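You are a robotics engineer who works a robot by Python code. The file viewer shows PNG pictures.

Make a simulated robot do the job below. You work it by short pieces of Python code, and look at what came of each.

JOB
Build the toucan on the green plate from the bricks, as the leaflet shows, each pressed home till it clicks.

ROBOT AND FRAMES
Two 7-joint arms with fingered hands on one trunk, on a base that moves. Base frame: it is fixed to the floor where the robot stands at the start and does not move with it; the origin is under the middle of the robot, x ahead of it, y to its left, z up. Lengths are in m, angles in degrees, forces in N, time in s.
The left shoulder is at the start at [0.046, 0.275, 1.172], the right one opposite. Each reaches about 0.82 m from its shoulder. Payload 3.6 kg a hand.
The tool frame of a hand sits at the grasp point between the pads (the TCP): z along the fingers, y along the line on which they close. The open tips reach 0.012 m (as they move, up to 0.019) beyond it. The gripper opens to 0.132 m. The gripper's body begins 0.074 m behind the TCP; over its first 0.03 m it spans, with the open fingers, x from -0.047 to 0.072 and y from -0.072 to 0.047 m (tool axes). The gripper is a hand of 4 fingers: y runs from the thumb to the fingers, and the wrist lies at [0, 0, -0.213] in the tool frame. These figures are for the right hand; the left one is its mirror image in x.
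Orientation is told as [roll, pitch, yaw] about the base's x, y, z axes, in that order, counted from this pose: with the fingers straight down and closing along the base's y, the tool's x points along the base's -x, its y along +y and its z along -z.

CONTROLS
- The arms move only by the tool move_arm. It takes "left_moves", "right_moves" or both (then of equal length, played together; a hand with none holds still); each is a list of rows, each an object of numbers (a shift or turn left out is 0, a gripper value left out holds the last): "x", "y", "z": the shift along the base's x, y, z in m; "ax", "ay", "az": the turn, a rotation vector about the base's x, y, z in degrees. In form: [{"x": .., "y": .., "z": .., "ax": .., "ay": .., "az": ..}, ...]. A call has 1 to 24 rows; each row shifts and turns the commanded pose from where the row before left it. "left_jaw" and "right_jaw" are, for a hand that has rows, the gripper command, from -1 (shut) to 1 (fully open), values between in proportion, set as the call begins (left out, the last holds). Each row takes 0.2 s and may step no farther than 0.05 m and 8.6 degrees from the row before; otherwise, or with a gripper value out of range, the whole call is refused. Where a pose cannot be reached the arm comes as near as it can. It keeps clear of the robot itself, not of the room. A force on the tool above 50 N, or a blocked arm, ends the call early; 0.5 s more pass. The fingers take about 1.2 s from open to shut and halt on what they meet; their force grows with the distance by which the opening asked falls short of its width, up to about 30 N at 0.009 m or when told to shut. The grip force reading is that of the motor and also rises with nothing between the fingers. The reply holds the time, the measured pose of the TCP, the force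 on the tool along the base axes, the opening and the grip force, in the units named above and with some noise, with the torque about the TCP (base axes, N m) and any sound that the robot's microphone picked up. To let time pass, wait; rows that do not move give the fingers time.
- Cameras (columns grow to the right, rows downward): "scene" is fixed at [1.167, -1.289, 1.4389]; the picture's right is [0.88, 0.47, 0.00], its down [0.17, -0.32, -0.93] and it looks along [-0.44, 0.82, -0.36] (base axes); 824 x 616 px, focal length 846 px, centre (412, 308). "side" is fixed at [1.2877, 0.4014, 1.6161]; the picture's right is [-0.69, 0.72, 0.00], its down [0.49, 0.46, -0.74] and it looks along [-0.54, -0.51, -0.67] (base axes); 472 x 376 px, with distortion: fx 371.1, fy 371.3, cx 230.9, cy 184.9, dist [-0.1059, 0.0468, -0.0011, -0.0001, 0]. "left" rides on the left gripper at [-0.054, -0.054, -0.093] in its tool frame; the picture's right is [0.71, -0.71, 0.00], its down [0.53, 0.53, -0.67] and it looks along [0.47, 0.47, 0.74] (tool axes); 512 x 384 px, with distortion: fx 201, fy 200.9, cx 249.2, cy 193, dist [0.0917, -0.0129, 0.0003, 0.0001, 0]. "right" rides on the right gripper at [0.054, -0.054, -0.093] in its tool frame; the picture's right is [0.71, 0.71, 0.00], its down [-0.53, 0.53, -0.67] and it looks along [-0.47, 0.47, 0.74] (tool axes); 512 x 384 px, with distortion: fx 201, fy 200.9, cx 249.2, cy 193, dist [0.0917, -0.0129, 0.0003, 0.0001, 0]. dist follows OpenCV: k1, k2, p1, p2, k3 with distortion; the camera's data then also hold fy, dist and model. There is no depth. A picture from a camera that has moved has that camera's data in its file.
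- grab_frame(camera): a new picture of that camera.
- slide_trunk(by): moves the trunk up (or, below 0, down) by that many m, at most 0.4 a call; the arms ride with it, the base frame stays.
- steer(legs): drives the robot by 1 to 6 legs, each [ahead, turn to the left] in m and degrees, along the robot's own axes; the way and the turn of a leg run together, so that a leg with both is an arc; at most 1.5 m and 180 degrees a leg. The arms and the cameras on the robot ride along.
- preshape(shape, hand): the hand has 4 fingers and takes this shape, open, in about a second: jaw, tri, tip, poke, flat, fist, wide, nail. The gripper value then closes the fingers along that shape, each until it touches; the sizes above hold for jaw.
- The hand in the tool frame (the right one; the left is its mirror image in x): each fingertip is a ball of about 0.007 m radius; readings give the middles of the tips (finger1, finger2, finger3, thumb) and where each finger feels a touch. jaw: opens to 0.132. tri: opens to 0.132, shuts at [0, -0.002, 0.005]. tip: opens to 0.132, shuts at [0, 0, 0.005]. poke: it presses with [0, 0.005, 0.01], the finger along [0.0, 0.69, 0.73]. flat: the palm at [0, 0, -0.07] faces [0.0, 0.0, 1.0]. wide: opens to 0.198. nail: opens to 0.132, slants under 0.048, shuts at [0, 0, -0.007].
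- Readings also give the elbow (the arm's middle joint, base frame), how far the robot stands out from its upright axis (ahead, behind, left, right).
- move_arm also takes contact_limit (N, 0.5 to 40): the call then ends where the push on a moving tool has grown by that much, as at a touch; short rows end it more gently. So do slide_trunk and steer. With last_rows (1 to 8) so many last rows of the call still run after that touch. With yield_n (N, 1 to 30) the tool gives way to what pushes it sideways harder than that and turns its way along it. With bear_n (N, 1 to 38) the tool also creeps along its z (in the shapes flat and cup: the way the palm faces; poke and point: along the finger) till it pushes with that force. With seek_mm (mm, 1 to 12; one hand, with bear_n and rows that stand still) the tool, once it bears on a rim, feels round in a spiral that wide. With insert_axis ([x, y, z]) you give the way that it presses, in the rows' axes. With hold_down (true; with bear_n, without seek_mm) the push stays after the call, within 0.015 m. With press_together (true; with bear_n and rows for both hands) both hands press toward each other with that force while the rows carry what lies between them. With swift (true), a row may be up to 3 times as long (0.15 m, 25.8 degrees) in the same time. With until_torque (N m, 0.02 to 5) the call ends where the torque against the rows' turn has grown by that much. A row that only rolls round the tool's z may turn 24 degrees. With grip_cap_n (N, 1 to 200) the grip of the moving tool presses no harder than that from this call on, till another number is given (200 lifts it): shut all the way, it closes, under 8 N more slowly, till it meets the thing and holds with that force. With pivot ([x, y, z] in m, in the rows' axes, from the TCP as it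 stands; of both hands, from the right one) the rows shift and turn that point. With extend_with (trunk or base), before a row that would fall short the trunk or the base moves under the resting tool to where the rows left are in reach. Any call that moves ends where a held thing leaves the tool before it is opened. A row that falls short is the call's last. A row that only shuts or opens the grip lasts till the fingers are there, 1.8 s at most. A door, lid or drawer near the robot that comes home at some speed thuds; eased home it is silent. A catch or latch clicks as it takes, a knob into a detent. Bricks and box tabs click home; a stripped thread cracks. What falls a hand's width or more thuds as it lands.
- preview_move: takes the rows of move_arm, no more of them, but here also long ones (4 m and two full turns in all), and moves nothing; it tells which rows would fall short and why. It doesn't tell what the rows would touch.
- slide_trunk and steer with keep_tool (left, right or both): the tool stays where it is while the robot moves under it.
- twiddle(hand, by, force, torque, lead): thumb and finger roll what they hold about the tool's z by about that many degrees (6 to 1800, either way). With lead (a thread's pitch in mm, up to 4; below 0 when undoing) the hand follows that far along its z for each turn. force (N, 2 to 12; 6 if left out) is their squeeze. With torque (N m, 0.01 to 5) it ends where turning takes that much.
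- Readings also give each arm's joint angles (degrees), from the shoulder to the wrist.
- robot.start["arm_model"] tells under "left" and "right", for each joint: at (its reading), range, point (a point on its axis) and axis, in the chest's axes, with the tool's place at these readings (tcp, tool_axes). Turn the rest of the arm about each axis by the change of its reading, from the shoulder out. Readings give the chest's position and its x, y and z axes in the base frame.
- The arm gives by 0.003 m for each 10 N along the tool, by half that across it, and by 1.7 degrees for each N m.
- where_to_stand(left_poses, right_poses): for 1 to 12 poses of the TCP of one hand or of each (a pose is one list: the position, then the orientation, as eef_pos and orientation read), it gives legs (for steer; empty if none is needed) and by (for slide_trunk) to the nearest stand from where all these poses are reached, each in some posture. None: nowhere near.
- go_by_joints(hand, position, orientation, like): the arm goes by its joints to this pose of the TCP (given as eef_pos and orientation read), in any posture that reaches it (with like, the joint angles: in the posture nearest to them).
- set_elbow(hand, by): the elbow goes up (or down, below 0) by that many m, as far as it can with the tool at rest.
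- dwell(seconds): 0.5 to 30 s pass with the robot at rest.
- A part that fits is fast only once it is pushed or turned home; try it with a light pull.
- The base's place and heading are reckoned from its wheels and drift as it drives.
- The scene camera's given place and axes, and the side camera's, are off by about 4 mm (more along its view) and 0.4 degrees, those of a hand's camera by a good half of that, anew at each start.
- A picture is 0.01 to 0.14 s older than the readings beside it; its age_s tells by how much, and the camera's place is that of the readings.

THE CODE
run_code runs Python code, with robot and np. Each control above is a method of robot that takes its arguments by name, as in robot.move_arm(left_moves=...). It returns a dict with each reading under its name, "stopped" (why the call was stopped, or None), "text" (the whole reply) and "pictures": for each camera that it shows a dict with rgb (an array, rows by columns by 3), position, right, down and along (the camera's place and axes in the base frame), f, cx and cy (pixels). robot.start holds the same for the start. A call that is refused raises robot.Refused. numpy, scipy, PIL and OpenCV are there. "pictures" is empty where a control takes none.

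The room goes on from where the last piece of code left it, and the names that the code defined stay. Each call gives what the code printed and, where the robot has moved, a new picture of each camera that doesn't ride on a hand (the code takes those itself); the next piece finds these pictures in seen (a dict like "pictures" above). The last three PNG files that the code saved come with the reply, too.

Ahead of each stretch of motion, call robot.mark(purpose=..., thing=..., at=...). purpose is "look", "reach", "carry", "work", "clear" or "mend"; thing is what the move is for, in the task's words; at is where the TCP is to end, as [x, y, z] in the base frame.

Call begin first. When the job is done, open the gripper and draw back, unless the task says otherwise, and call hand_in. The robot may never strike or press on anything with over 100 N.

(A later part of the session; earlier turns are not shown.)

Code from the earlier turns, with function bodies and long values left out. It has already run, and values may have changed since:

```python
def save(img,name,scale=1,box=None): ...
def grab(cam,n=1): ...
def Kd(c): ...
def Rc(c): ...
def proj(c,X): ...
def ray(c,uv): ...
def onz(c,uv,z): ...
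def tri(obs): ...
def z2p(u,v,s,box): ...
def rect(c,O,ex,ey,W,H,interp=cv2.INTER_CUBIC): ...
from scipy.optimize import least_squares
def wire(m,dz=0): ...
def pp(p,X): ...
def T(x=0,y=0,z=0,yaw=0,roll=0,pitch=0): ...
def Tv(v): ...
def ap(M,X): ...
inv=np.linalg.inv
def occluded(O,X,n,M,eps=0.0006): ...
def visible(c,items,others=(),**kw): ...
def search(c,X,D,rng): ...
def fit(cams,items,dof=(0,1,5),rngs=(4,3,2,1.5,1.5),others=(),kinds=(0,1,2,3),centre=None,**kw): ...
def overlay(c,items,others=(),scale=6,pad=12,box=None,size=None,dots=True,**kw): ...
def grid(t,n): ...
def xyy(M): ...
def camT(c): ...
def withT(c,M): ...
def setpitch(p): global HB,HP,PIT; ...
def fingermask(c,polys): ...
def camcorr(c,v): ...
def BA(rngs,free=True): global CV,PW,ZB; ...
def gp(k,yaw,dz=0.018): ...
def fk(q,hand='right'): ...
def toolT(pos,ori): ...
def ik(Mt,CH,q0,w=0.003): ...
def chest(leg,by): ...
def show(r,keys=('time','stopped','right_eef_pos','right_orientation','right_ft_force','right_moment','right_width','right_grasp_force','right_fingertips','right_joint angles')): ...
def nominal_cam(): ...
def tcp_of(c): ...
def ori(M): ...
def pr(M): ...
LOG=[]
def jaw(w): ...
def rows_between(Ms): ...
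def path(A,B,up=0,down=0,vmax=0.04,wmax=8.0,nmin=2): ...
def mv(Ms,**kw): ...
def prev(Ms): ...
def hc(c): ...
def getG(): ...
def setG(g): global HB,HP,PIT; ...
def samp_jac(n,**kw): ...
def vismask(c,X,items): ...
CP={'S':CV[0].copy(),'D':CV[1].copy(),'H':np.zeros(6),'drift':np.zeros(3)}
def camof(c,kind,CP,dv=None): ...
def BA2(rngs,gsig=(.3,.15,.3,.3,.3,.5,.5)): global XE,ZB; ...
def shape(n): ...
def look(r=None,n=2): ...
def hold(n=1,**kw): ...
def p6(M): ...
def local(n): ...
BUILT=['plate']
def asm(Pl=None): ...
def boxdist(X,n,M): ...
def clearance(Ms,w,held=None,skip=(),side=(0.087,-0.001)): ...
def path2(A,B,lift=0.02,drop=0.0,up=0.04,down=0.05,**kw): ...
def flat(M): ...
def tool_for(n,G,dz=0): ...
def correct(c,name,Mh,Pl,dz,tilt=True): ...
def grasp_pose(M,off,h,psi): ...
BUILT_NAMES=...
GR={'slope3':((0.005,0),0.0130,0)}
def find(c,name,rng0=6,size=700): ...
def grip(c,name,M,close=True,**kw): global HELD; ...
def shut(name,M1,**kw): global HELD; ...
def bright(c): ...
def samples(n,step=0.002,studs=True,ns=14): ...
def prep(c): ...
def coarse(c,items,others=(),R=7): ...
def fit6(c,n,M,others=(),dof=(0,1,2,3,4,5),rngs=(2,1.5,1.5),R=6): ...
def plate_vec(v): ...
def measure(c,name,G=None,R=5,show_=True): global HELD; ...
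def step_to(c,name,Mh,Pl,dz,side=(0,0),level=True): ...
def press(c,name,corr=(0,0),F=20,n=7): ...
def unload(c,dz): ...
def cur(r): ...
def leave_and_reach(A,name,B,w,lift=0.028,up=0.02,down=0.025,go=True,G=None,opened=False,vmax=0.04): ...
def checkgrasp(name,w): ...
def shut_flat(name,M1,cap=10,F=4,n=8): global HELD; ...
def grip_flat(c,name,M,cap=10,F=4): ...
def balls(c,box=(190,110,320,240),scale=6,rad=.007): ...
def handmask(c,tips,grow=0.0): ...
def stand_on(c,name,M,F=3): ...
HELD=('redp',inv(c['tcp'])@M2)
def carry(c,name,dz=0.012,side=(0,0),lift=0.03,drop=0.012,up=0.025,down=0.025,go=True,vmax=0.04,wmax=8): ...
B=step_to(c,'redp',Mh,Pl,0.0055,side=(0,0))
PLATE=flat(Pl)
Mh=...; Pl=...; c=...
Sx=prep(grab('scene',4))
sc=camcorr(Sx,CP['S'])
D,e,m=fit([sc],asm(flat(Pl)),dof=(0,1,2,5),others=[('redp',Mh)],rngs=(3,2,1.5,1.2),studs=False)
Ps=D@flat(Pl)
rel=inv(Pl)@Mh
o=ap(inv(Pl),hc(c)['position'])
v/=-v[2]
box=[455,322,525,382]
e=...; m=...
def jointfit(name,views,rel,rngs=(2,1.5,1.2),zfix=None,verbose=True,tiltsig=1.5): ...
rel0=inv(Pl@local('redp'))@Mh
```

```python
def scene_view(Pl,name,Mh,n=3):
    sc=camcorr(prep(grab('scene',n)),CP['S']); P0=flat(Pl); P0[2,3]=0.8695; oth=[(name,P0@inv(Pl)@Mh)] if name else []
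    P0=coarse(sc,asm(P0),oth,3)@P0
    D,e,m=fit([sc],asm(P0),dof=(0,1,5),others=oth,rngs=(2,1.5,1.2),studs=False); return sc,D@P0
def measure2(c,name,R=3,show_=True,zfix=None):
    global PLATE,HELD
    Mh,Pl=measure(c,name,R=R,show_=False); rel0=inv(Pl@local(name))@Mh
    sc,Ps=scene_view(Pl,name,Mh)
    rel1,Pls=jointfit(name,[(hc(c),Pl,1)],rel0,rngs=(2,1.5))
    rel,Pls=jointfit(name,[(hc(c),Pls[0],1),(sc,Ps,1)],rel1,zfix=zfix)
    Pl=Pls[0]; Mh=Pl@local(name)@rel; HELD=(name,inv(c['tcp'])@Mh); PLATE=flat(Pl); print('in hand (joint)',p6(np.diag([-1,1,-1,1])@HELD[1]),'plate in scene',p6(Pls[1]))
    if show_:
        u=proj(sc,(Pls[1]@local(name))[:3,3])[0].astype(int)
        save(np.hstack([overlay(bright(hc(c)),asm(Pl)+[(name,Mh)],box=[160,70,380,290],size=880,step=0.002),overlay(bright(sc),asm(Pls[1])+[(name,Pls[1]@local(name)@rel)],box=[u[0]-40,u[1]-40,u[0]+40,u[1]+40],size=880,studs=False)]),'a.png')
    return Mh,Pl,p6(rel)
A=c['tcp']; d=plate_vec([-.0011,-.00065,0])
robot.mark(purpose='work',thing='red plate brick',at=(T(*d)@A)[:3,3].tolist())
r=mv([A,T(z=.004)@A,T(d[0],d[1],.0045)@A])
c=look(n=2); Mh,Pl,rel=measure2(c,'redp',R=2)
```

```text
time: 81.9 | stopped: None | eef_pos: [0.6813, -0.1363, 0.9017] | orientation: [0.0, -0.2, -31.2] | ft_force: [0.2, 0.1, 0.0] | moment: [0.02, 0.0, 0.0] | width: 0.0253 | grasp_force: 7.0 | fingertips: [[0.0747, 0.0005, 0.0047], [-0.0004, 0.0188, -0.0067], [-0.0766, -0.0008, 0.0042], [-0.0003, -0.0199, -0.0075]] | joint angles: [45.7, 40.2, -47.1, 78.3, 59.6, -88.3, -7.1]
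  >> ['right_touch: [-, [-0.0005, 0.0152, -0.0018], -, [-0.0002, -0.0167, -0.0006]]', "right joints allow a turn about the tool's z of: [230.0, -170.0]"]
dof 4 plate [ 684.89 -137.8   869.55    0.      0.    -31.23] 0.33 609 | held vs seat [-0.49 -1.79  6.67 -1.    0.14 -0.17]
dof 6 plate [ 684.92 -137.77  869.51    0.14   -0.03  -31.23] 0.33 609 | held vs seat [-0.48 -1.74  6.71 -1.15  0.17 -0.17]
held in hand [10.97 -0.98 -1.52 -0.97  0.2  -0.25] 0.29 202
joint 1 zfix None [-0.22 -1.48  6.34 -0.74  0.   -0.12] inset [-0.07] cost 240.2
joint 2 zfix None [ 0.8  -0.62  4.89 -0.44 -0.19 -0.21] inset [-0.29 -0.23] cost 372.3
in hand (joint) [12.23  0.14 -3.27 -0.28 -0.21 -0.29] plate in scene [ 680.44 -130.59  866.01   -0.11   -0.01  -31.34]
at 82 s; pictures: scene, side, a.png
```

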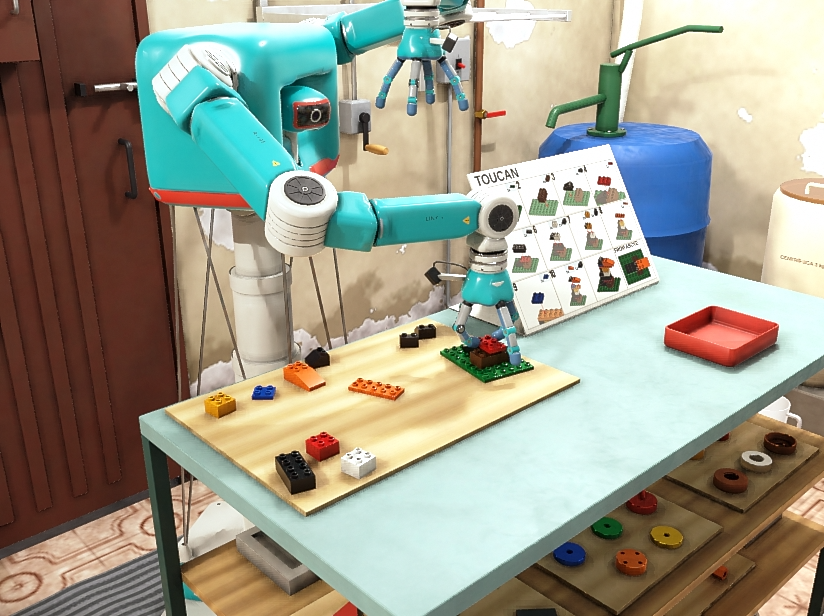

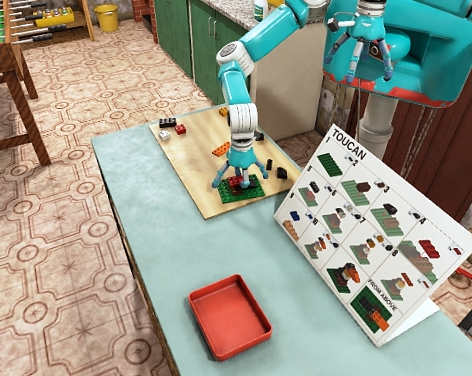

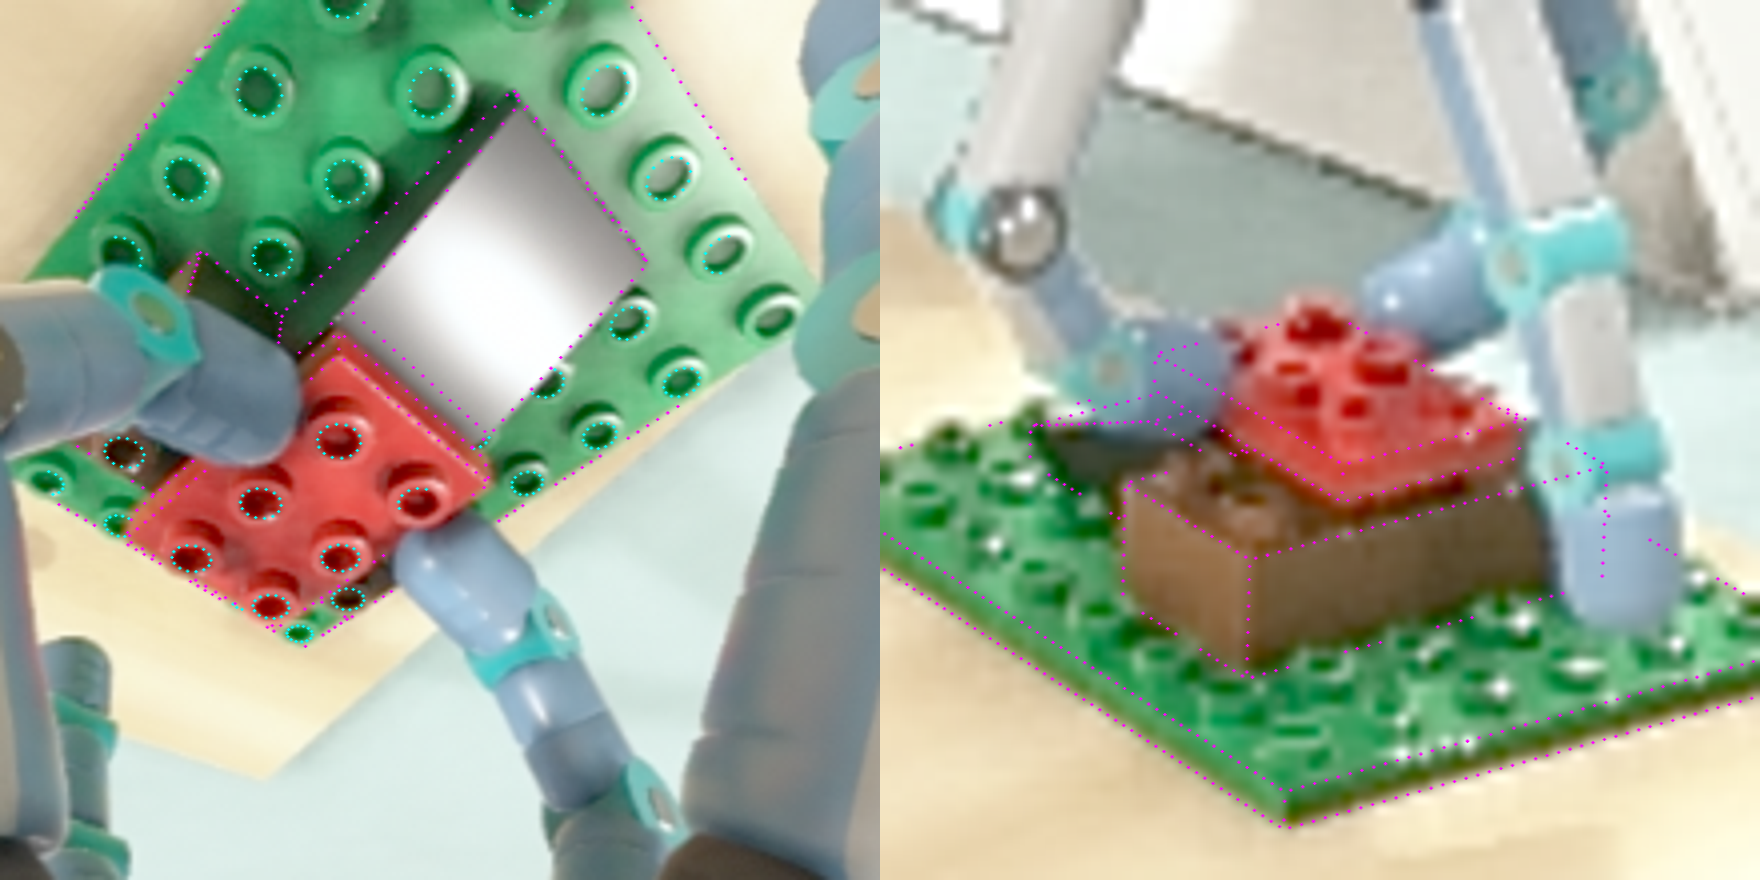

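```python
r,c=press(c,'redp',(-0.0007,0.0005),F=7,n=5); Mh,Pl,rel=measure2(c,'redp',R=3)
```

```text
time: 83.1 | stopped: None | eef_pos: [0.6808, -0.1348, 0.8995] | orientation: [0.0, -0.2, -31.3] | ft_force: [-1.7, 0.2, 6.8] | moment: [0.01, 0.02, -0.02] | width: 0.0262 | grasp_force: 7.5 | fingertips: [[0.0747, 0.0005, 0.0047], [-0.0004, 0.0188, -0.0067], [-0.0766, -0.0008, 0.0042], [0.0002, -0.0218, -0.0067]] | joint angles: [45.6, 40.0, -47.3, 77.9, 59.3, -87.8, -7.2]
  >> ['right_mean force: [-1.42, -0.37, 6.11]', 'right_touch: [-, [0.0001, 0.0154, -0.001], -, [-0.0016, -0.0167, -0.0003]]', "right joints allow a turn about the tool's z of: [230.0, -170.0]"]
dof 4 plate [ 684.46 -137.07  867.45    0.      0.    -31.41] 0.35 592 | held vs seat [-0.95 -0.79  4.53  0.55 -1.33 -0.1 ]
dof 6 plate [ 684.51 -137.05  867.39    0.14   -0.1   -31.44] 0.37 598 | held vs seat [-0.93 -0.75  4.58  0.41 -1.22 -0.07]
held in hand [11.19 -0.88 -0.94  0.48 -1.18 -0.2 ] 0.37 198
joint 1 zfix None [-0.84 -0.66  4.44  0.32 -1.34 -0.09] inset [-0.02] cost 251.7
joint 2 zfix None [-0.1   0.03  3.45  0.9  -1.44  0.  ] inset [-0.19 -0.16] cost 373.2
in hand (joint) [12.01 -0.09 -2.07  0.97 -1.41 -0.12] plate in scene [ 680.99 -132.58  866.96   -0.05    0.01  -31.38]
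at 83 s; pictures: scene, side, a.png
```

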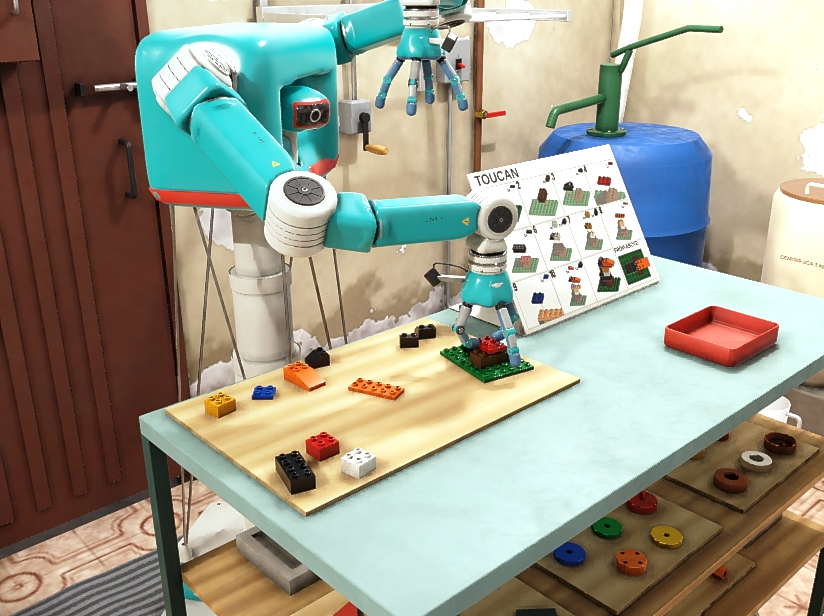

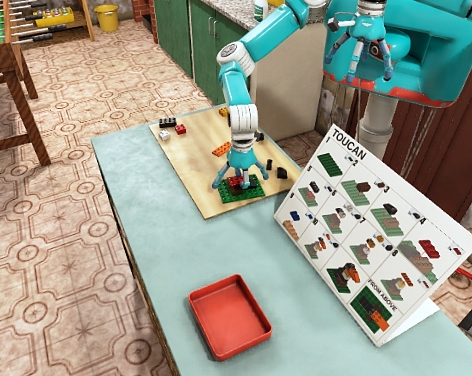

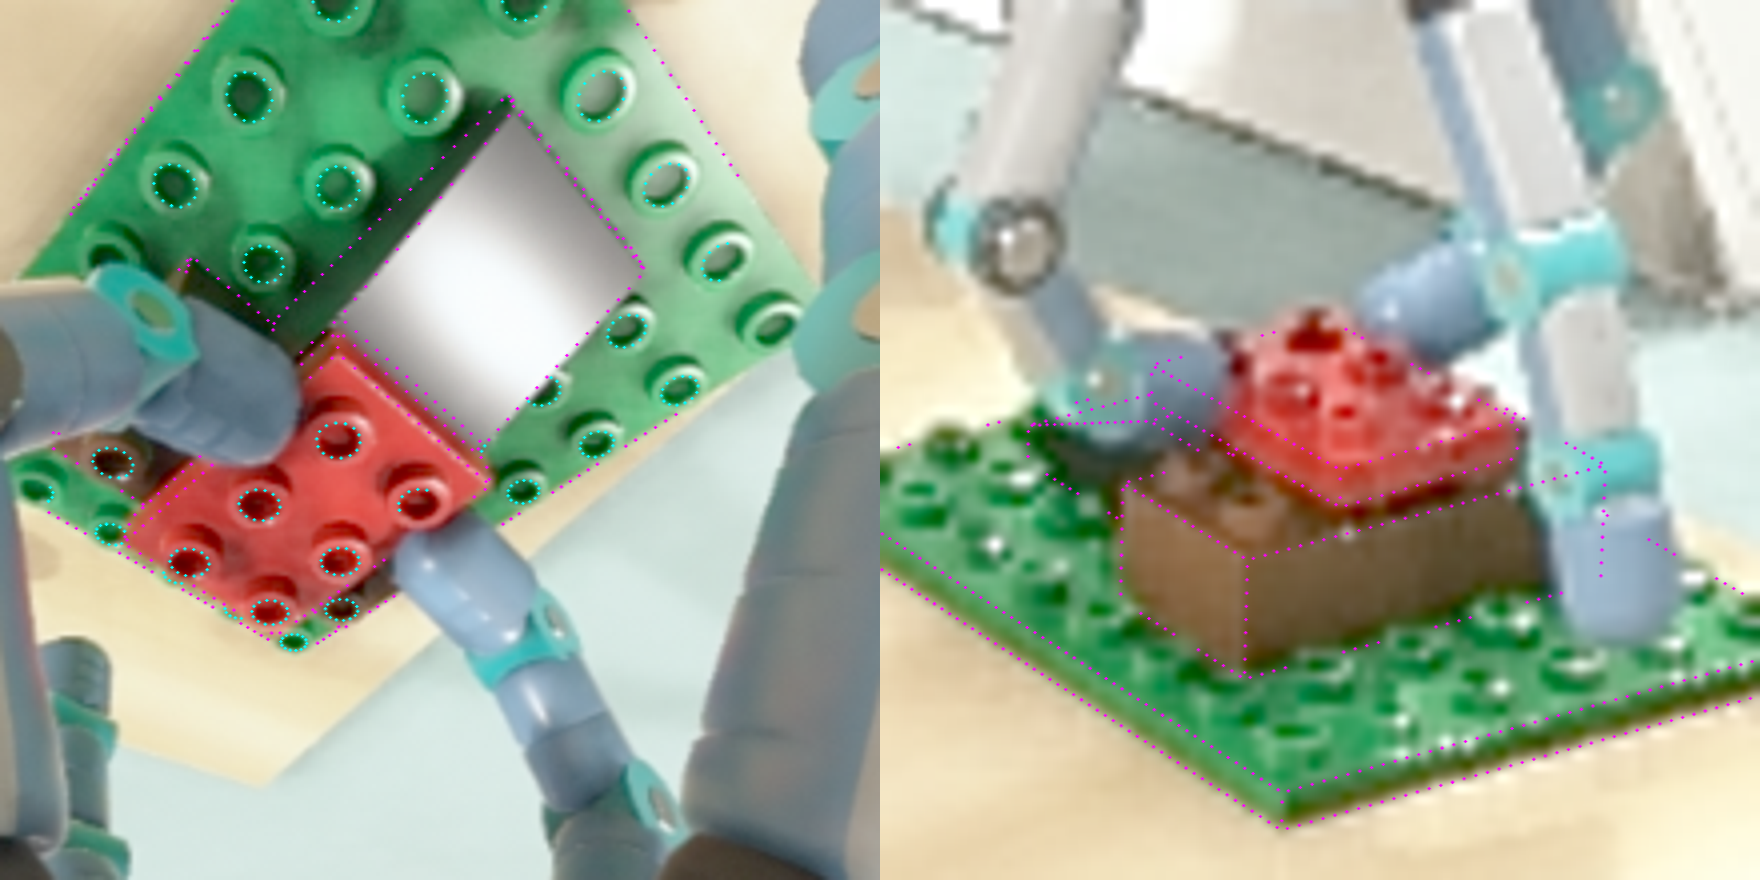

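```python
A=c['tcp']; seat=PLATE@local('redp'); d=seat[:3,3]-A[:3,3]; d[2]=0; print(d)
robot.mark(purpose='work',thing='red plate brick',at=(T(*d)@T(z=.005)@A)[:3,3].tolist())
r=mv([A,T(z=.0035)@A,T(z=.0035)@A],right_jaw=jaw(0.040))
A=cur(r); r=mv([A,T(z=.008)@A,T(d[0]*.5,d[1]*.5,.014)@A,T(d[0],d[1],.014)@A])
r=hold(4,right_jaw=-1,grip_cap_n=20)
c=look(n=2); Mr,e,m=fit6(c,'redp',seat@T(z=.0035)); print('plate in tool',p6(np.diag([-1,1,-1,1])@inv(c['tcp'])@Mr),e,m)
save(overlay(bright(hc(c)),[('redp',Mr)],box=[160,70,380,290],size=880),'a.png')
```

```text
[ 0.0104 -0.0064  0.    ]
time: 84.0 | stopped: None | eef_pos: [0.6814, -0.1358, 0.8982] | orientation: [-0.1, -0.1, -31.3] | ft_force: [-0.3, 0.5, -0.6] | moment: [0.04, 0.02, -0.01] | width: 0.0349 | grasp_force: 0.0 | fingertips: [[0.0781, -0.0007, 0.0034], [0.0005, 0.0236, -0.008], [-0.079, 0.0003, 0.002], [-0.0005, -0.0263, -0.0074]] | joint angles: [45.5, 40.0, -47.3, 77.9, 59.3, -87.9, -7.2]
  >> ["right joints allow a turn about the tool's z of: [230.0, -170.0]"]
time: 85.1 | stopped: None | eef_pos: [0.6919, -0.1421, 0.9124] | orientation: [-0.1, 0.0, -31.3] | ft_force: [0.3, 0.7, 0.4] | moment: [0.0, 0.04, 0.0] | width: 0.0406 | grasp_force: 0.0 | fingertips: [[0.0961, 0.0002, -0.0101], [0.0, 0.0269, -0.0072], [-0.0958, 0.0, -0.0093], [-0.0003, -0.0266, -0.0072]] | joint angles: [47.0, 40.8, -46.4, 76.7, 60.6, -89.0, -8.8]
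  >> ["right joints allow a turn about the tool's z of: [230.0, -170.0]"]
time: 87.8 | stopped: None | eef_pos: [0.6919, -0.1419, 0.9121] | orientation: [-0.1, -0.2, -31.3] | ft_force: [-0.4, -0.6, 0.6] | moment: [-0.01, 0.01, -0.01] | width: 0.0002 | grasp_force: 19.6 | fingertips: [[0.0856, 0.0004, -0.0014], [0.0004, 0.0029, -0.0066], [-0.0863, -0.0005, -0.0009], [-0.0002, -0.0046, -0.0076]] | joint angles: [47.0, 40.7, -46.4, 76.7, 60.5, -89.0, -8.8]
  >> ['right_mean force: [-0.08, -0.12, 0.02]', "right joints allow a turn about the tool's z of: [230.0, -170.0]"]
plate in tool [ -1.23  -1.09 -13.18   0.51  -2.65  -0.19] 0.17887654496236943 157
at 88 s; pictures: scene, side, a.png
```

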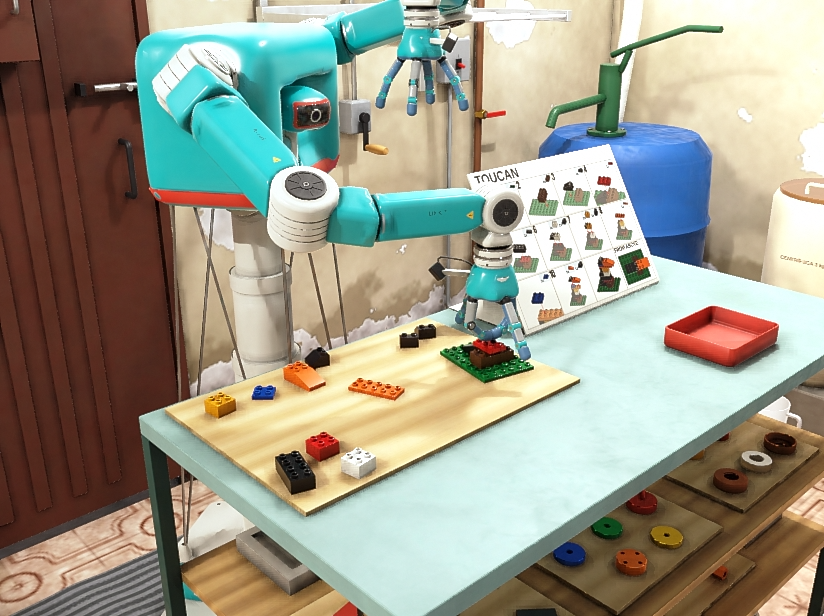

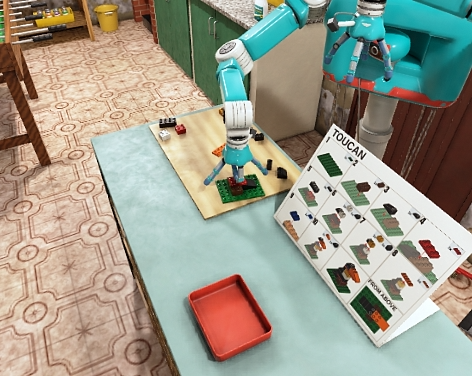

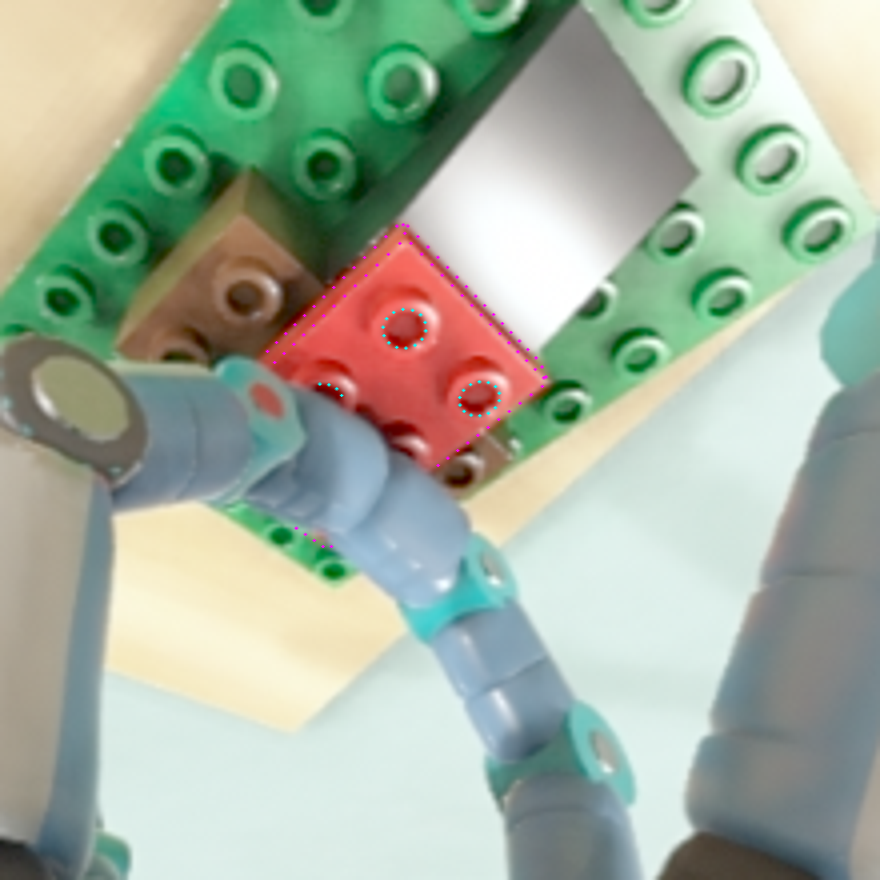

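```python
r=hold(7,bear_n=24,insert_axis=[0,0,-1])
c=look(n=2); HELD=('redp',inv(c['tcp'])@PLATE@local('redp')); Mh,Pl,rel=measure2(c,'redp',R=4)
```

```text
time: 89.3 | stopped: None | eef_pos: [0.6933, -0.1419, 0.9017] | orientation: [0.4, -0.5, -31.2] | ft_force: [-3.1, -2.2, 23.6] | moment: [0.06, 0.02, -0.01] | width: 0.0002 | grasp_force: 19.7 | fingertips: [[0.0752, -0.0001, 0.0042], [-0.0003, 0.0022, -0.0096], [-0.0855, -0.0003, -0.0008], [-0.0002, -0.0038, -0.009]] | joint angles: [46.4, 39.8, -46.7, 74.9, 59.5, -87.1, -9.8]
  >> ['right_mean force: [-1.33, -2.01, 12.57]', "right joints allow a turn about the tool's z of: [230.0, -160.0]", 'heard: click']
dof 4 plate [ 684.29 -137.82  868.84    0.      0.    -31.4 ] 0.33 579 | held vs seat [-0.49 -0.95  1.86  0.02 -0.78  0.02]
dof 6 plate [ 684.28 -137.81  868.82    0.06    0.1   -31.38] 0.34 582 | held vs seat [-0.52 -0.93  1.9  -0.04 -0.88  0.01]
held in hand [-1.75 -1.69 -5.81 -0.38 -0.4  -0.11] 0.37 163
joint 1 zfix None [ 0.04 -0.19  0.64 -0.02 -0.94  0.14] inset [-0.23] cost 246.2
joint 2 zfix None [ 0.5   0.24 -0.29 -0.31 -1.04 -0.08] inset [-0.38 -0.14] cost 337.5
in hand (joint) [-0.78 -0.54 -8.02 -0.61 -0.63 -0.2 ] plate in scene [ 681.21 -133.02  867.2    -0.08    0.02  -31.43]
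at 89 s; pictures: scene, side, a.png
```

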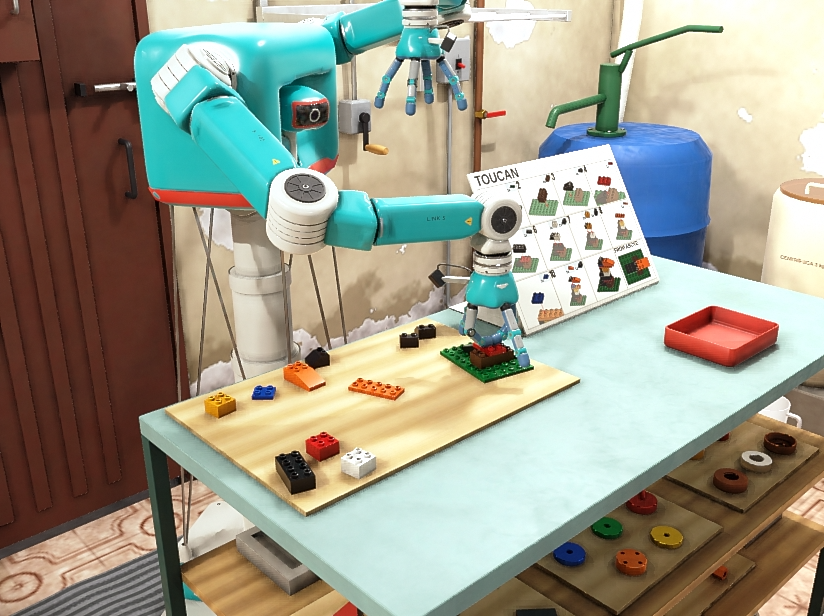

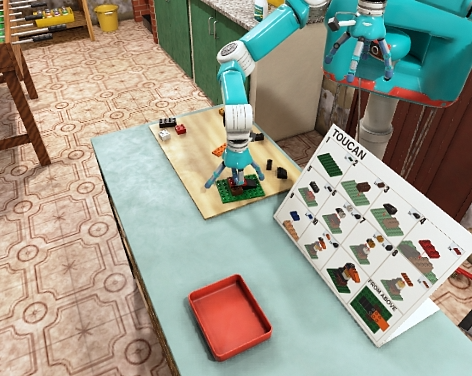

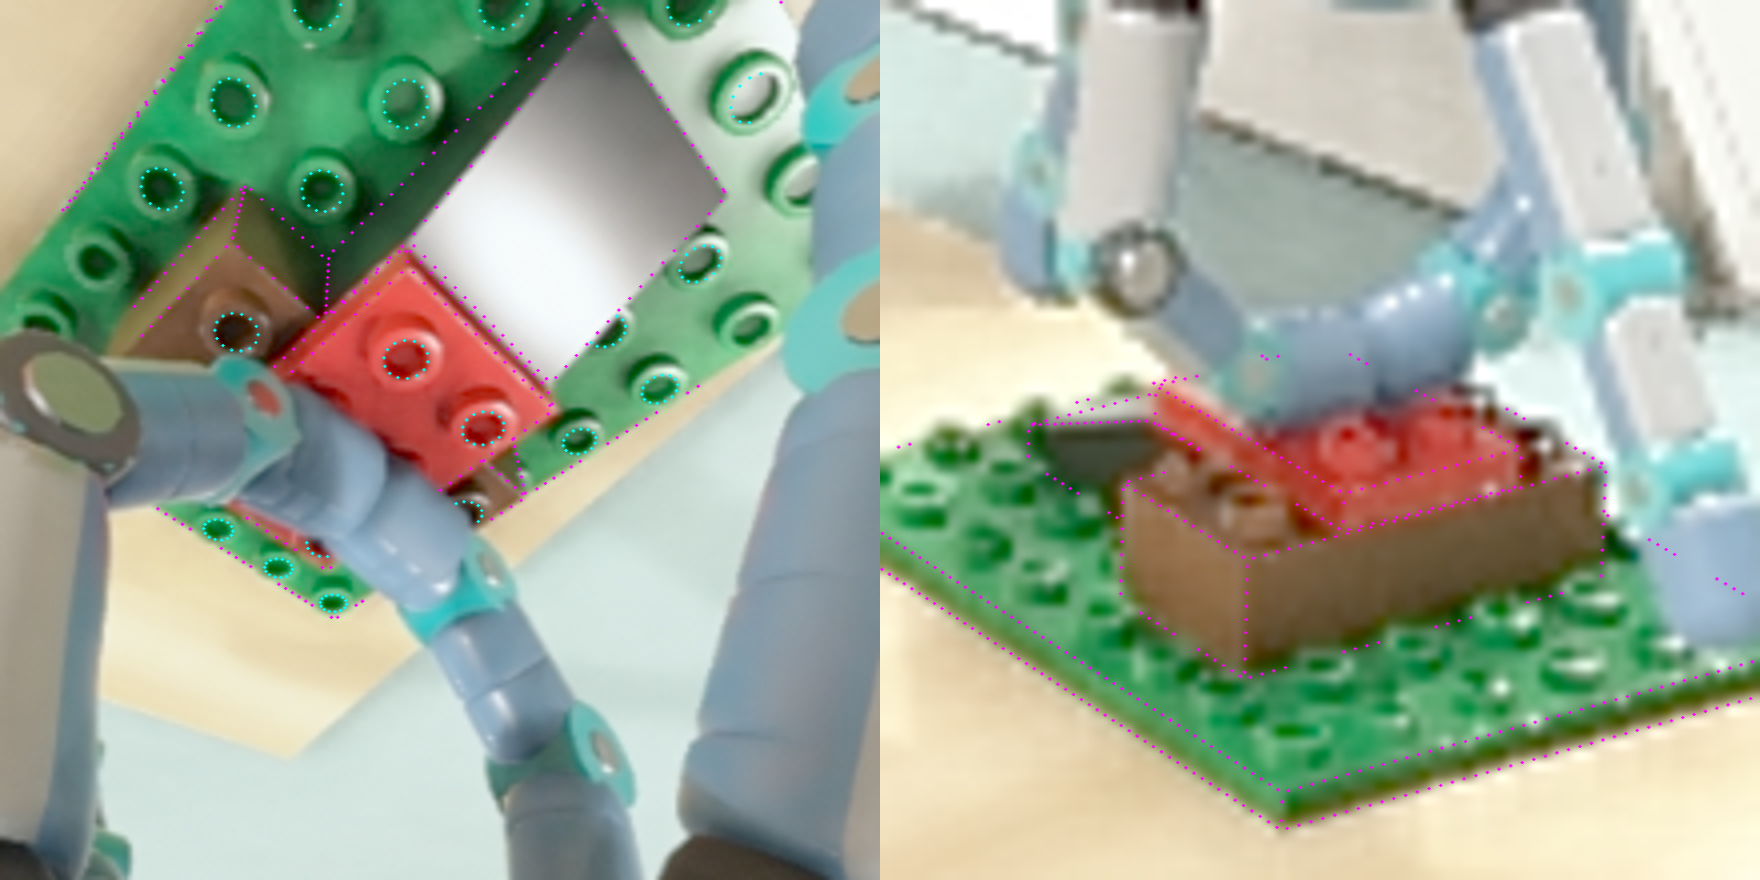

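```python
BUILT.append('redp'); PLATE[2,3]=0.8687
GR['black24']=((0,0),0.0125,0); G=checkgrasp('black24',0.046)
A=c['tcp']; robot.mark(purpose='clear',thing='red plate brick',at=(T(z=.035)@A)[:3,3].tolist())
r=mv([A,T(z=.018)@A,T(z=.038)@A,T(z=.05)@A])
r=robot.preshape(shape='tip',hand='right'); LOG.append(r); show(r)
A=cur(r); B=T(z=0.026)@G; Ms=path(A,B,up=0.005,down=0.04); clearance(Ms,0.06,side=(.077,.004))
robot.mark(purpose='reach',thing=BUILT_NAMES['black24'],at=G[:3,3].tolist())
r=mv(Ms,right_jaw=jaw(0.046),grip_cap_n=200)
c=look(n=2); print(pr(c['tcp'])-pr(B)); M=find(c,'black24')
```

```text
black24 [  0.6106  -0.5624   0.8879   0.       0.     -36.4821]
clearances <12mm: ['pinch-black24 7.4']
clearances <12mm: ['pinch-black24 7.4']
clearances <12mm: ['pinch-black24 7.4']
time: 90.4 | stopped: None | eef_pos: [0.6917, -0.1415, 0.9394] | orientation: [-0.1, -0.1, -31.3] | ft_force: [0.4, 0.5, -0.5] | moment: [0.03, 0.01, 0.02] | width: 0.0002 | grasp_force: 20.3 | fingertips: [[0.0752, -0.0001, 0.0042], [-0.0001, 0.003, -0.0076], [-0.0855, -0.0003, -0.0008], [0.0007, -0.0042, -0.0084]] | joint angles: [48.2, 42.1, -45.0, 79.6, 61.8, -92.3, -7.5]
  >> ["right joints allow a turn about the tool's z of: [230.0, -170.0]"]
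time: 91.3 | stopped: None | eef_pos: [0.6917, -0.1415, 0.9392] | orientation: [-0.1, -0.1, -31.2] | ft_force: [0.6, 0.5, -0.7] | moment: [0.0, -0.01, 0.01] | width: 0.1309 | grasp_force: 0.0 | fingertips: [[0.0959, -0.0007, -0.0086], [0.0003, 0.0684, 0.0068], [-0.0962, 0.0, -0.0086], [0.0004, -0.0698, 0.0069]] | joint angles: [48.2, 42.0, -45.0, 79.5, 61.8, -92.2, -7.5]
clearances <12mm: []
time: 94.3 | stopped: None | eef_pos: [0.6105, -0.5646, 0.9161] | orientation: [0.3, -0.1, -36.4] | ft_force: [-0.1, -0.1, 0.1] | moment: [0.04, 0.01, 0.02] | width: 0.0456 | grasp_force: 0.0 | fingertips: [[0.0942, 0.0003, -0.007], [0.0006, 0.0303, 0.0053], [-0.0938, -0.0007, -0.0068], [-0.001, -0.029, 0.0049]] | joint angles: [7.2, 79.7, -23.5, 70.7, 85.9, -70.7, -52.7]
  >> ["right joints allow a turn about the tool's z of: [220.0, -120.0]"]
[ 0.0003 -0.0015  0.0012  0.2961 -0.0026  0.161 ]
was [ 610.64 -562.4   869.6     0.      0.    -36.48] 
3dof [ 612.15 -564.27  870.09    0.      0.    -36.79] 0.63 336 
4dof [ 612.99 -563.93  868.21    0.      0.    -36.63] 0.3 329
at 94 s; pictures: scene, side, a.png
```

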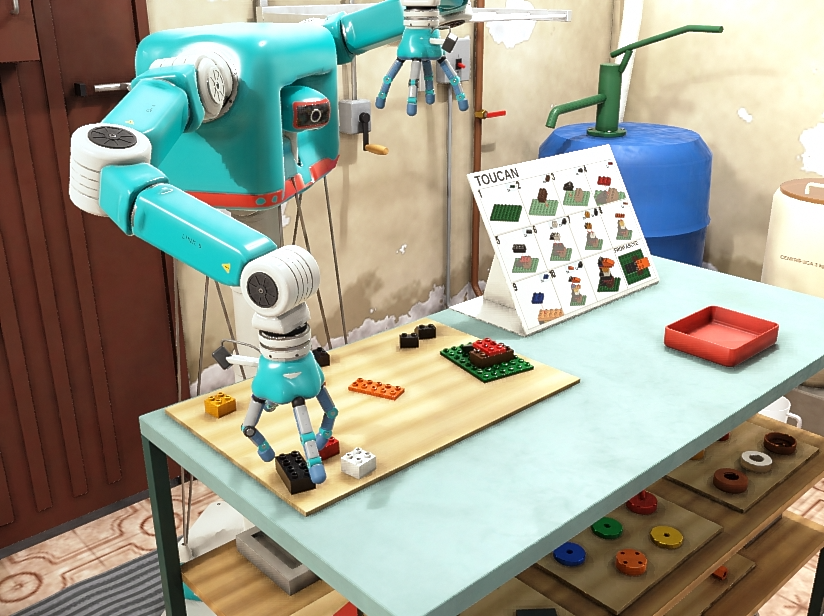

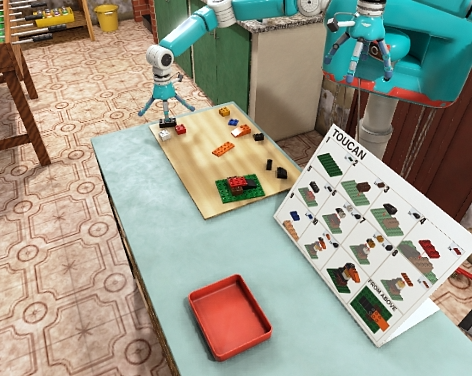

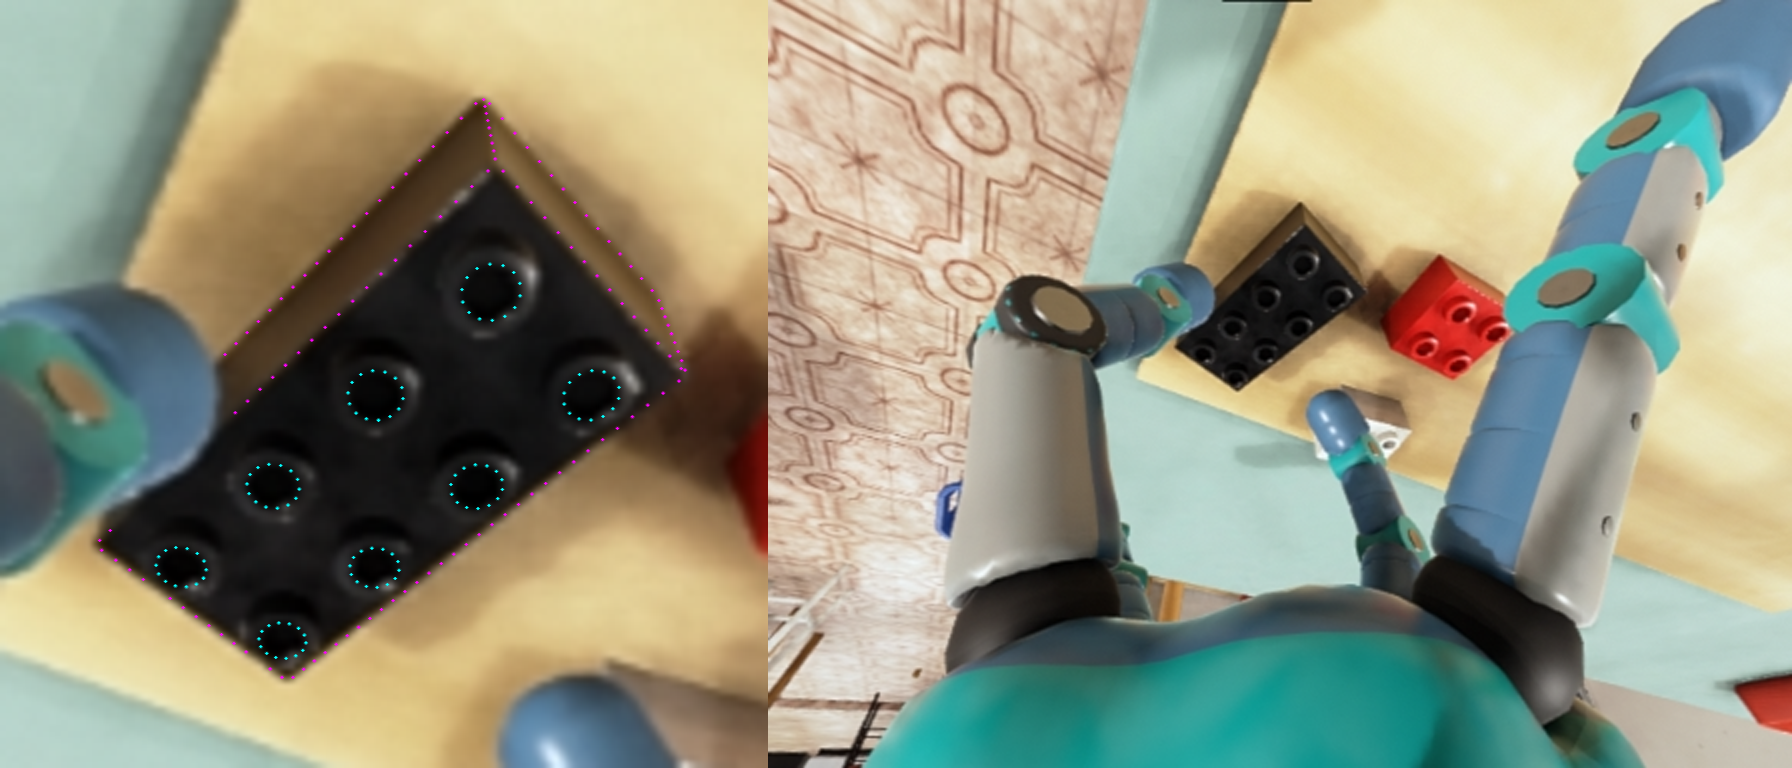

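```python
GR['black24']=((0.007,0),0.0125,0)
c,M=grip(c,'black24',M)
assert HELD[0]=='black24' and LOG[-1]['right_grasp_force']>20
c=carry(c,'black24',dz=0.010,lift=0.03,drop=0.0,up=0.03,down=0.04)
Mh,Pl,rel=measure2(c,'black24',R=4)
```

```text
time: 95.3 | stopped: None | eef_pos: [0.6175, -0.5675, 0.8854] | orientation: [-0.3, 0.2, -37.0] | ft_force: [-0.1, 0.4, -0.1] | moment: [0.01, -0.02, -0.03] | width: 0.0456 | grasp_force: 0.1 | fingertips: [[0.0942, 0.0003, -0.007], [0.0006, 0.0303, 0.0053], [-0.0938, -0.0007, -0.0068], [-0.001, -0.029, 0.0049]] | joint angles: [11.6, 74.3, -26.2, 63.1, 82.6, -70.5, -55.5]
  >> ["right joints allow a turn about the tool's z of: [230.0, -110.0]"]
tool vs wanted (tool axes) [-0.34  0.84  2.23  0.28  0.23  0.34] 0.27 337
time: 96.8 | stopped: None | eef_pos: [0.6174, -0.5673, 0.8858] | orientation: [-0.3, 0.2, -37.0] | ft_force: [-0.6, 0.1, -0.4] | moment: [-0.01, 0.01, -0.03] | width: 0.0287 | grasp_force: 30.0 | fingertips: [[0.0858, 0.0, -0.0008], [0.0002, 0.0207, 0.0046], [-0.0879, -0.0004, -0.0023], [-0.0004, -0.0177, 0.0037]] | joint angles: [11.6, 74.4, -26.2, 63.2, 82.6, -70.4, -55.4]
  >> ['right_mean force: [0.08, -0.05, 0.11]', 'right_touch: [-, [-0.0002, 0.017, 0.0053], -, [-0.0006, -0.0143, 0.0039]]', "right joints allow a turn about the tool's z of: [230.0, -110.0]"]
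in hand [ -7.46   1.17 -15.02  -1.14  -0.23   1.2 ] 0.26 278
rows 14 [  0.6899  -0.1428   0.9257   0.       0.     -32.5778]
clearances <12mm: ['pinch-redp 9.3', 'held-redp 5.9']
time: 100.1 | stopped: None | eef_pos: [0.6908, -0.1435, 0.9259] | orientation: [0.2, -0.1, -32.7] | ft_force: [0.0, 0.1, -0.2] | moment: [0.0, -0.02, -0.01] | width: 0.0286 | grasp_force: 30.0 | fingertips: [[0.076, -0.0007, 0.0043], [0.0002, 0.0207, 0.0046], [-0.0745, -0.0006, 0.0038], [-0.0004, -0.0177, 0.0037]] | joint angles: [47.0, 41.5, -44.7, 78.8, 60.6, -91.0, -6.8]
  >> ['right_touch: [-, [-0.0003, 0.0175, 0.004], -, [-0.0001, -0.0152, 0.0038]]', "right joints allow a turn about the tool's z of: [230.0, -170.0]"]
dof 4 plate [ 683.31 -138.33  868.71    0.      0.    -31.17] 0.37 633 | held vs seat [ 1.87  0.8  10.57 -0.49 -1.2  -0.53]
dof 6 plate [ 683.37 -138.33  868.81    0.16   -0.26  -31.2 ] 0.36 635 | held vs seat [ 2.01  0.9  10.45 -0.65 -0.95 -0.5 ]
held in hand [ -7.13   1.44 -15.38  -0.56  -1.1    0.96] 0.35 274
joint 1 zfix None [ 1.9   0.77 10.74 -0.41 -0.87 -0.41] inset [0.06] cost 290.5
joint 2 zfix None [ 1.79  0.57 10.86 -0.27 -0.86 -0.4 ] inset [ 0.09 -0.06] cost 431.1
in hand (joint) [ -7.34   1.21 -14.94  -0.33  -1.     1.07] plate in scene [ 679.8  -130.36  865.8     0.02    0.05  -31.43]
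at 100 s; pictures: scene, side, a.png
```

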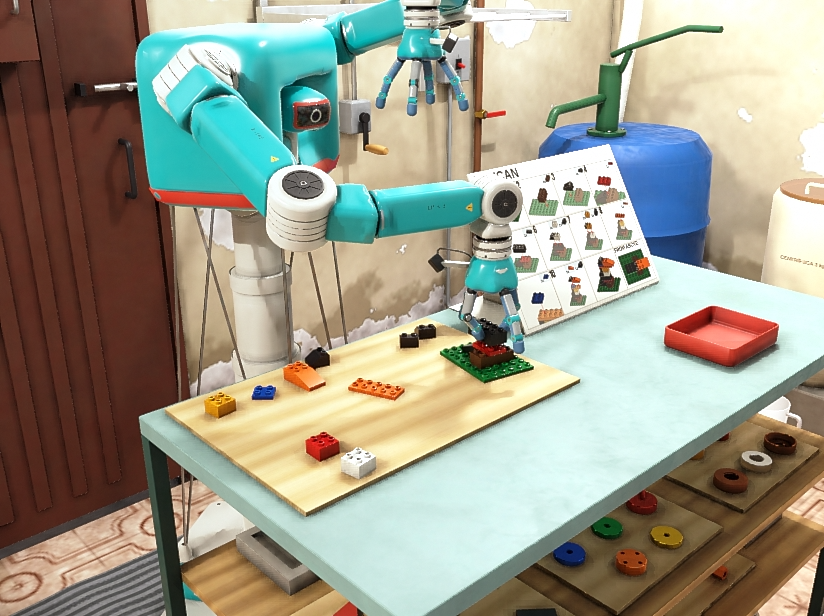

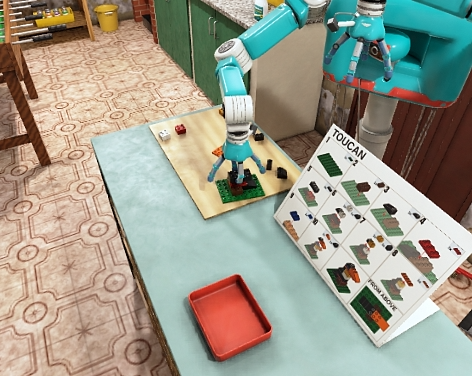

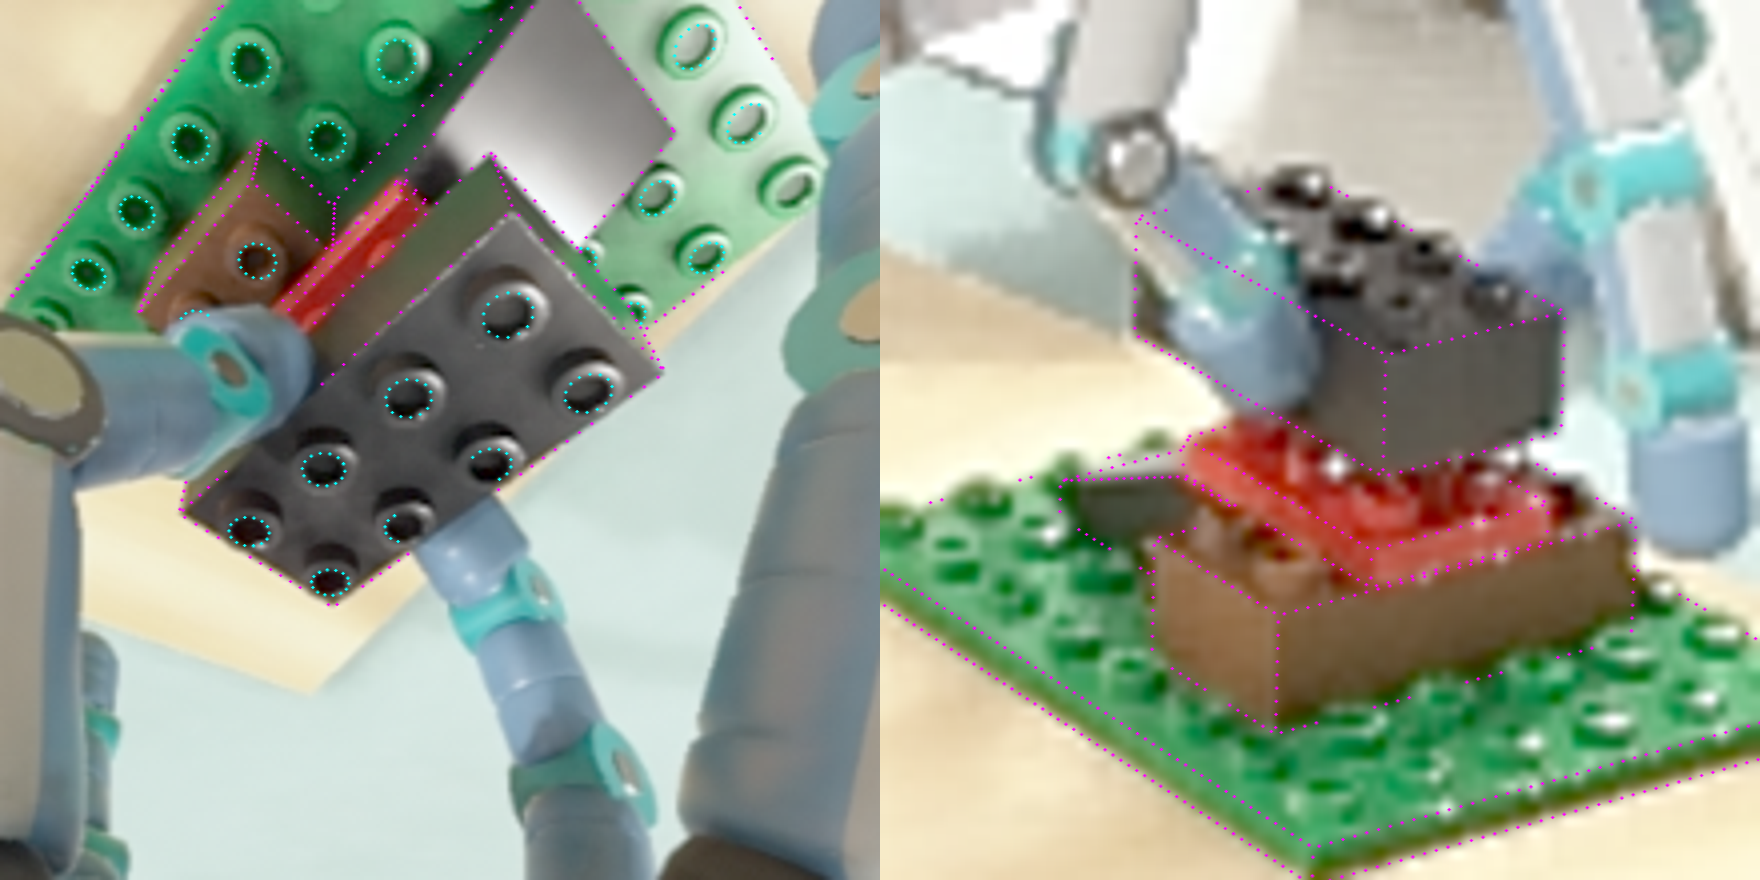

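```python
def align(c,name,Mh,Pl,dz=0.0058,side=(0,0),gain=1.0):
    B=step_to(c,name,Mh,Pl,dz,side=side); A=c['tcp']; B[:2,3]=A[:2,3]+gain*(B[:2,3]-A[:2,3]); h=A[2,3]-B[2,3]
    r=mv(path(A,B,down=0.6*h,nmin=3) if h>0.002 else [A,B])
    c=look(n=2); Mh,Pl,rel=measure2(c,name,R=2); return c,Mh,Pl,rel
def clicked(r): return 'click' in r['text']
c,Mh,Pl,rel=align(c,'black24',Mh,Pl,gain=0.9)
if np.hypot(*rel[:2])<0.8 and abs(rel[5])<0.8:
    r,c=press(c,'black24',(-rel[0]*.0007,-rel[1]*.0007),F=23,n=7); Mh,Pl,rel=measure2(c,'black24',R=5)
```

```text
time: 101.1 | stopped: None | eef_pos: [0.688, -0.1413, 0.921] | orientation: [0.2, -0.2, -32.4] | ft_force: [0.0, 0.0, -0.5] | moment: [-0.01, 0.01, -0.02] | width: 0.0287 | grasp_force: 30.1 | fingertips: [[0.0747, 0.0, 0.0041], [0.0002, 0.0207, 0.0046], [-0.0745, -0.0006, 0.0038], [-0.0004, -0.0177, 0.0037]] | joint angles: [46.4, 41.3, -45.0, 79.2, 60.2, -90.6, -6.8]
  >> ['right_touch: [-, [0.0003, 0.017, 0.0039], -, [-0.0005, -0.0151, 0.0035]]', "right joints allow a turn about the tool's z of: [230.0, -170.0]"]
dof 4 plate [ 684.05 -137.35  868.62    0.      0.    -31.27] 0.35 596 | held vs seat [-1.94 -0.14  5.06 -0.19 -1.18  0.09]
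dof 6 plate [ 684.13 -137.31  868.9     0.41   -0.38  -31.29] 0.35 596 | held vs seat [-1.75  0.04  4.8  -0.61 -0.8   0.12]
held in hand [ -7.16   1.34 -15.34  -0.37  -1.12   1.08] 0.36 276
joint 1 zfix None [-1.8  -0.02  4.92 -0.53 -0.74  0.12] inset [0.03] cost 260.3
joint 2 zfix None [-1.85 -0.11  5.02 -0.73 -0.76  0.1 ] inset [0.04 0.01] cost 424.0
in hand (joint) [ -7.25   1.19 -15.14  -0.49  -1.08   1.07] plate in scene [ 680.81 -132.58  866.91   -0.06    0.02  -31.46]
at 101 s; pictures: scene, side, a.png
```

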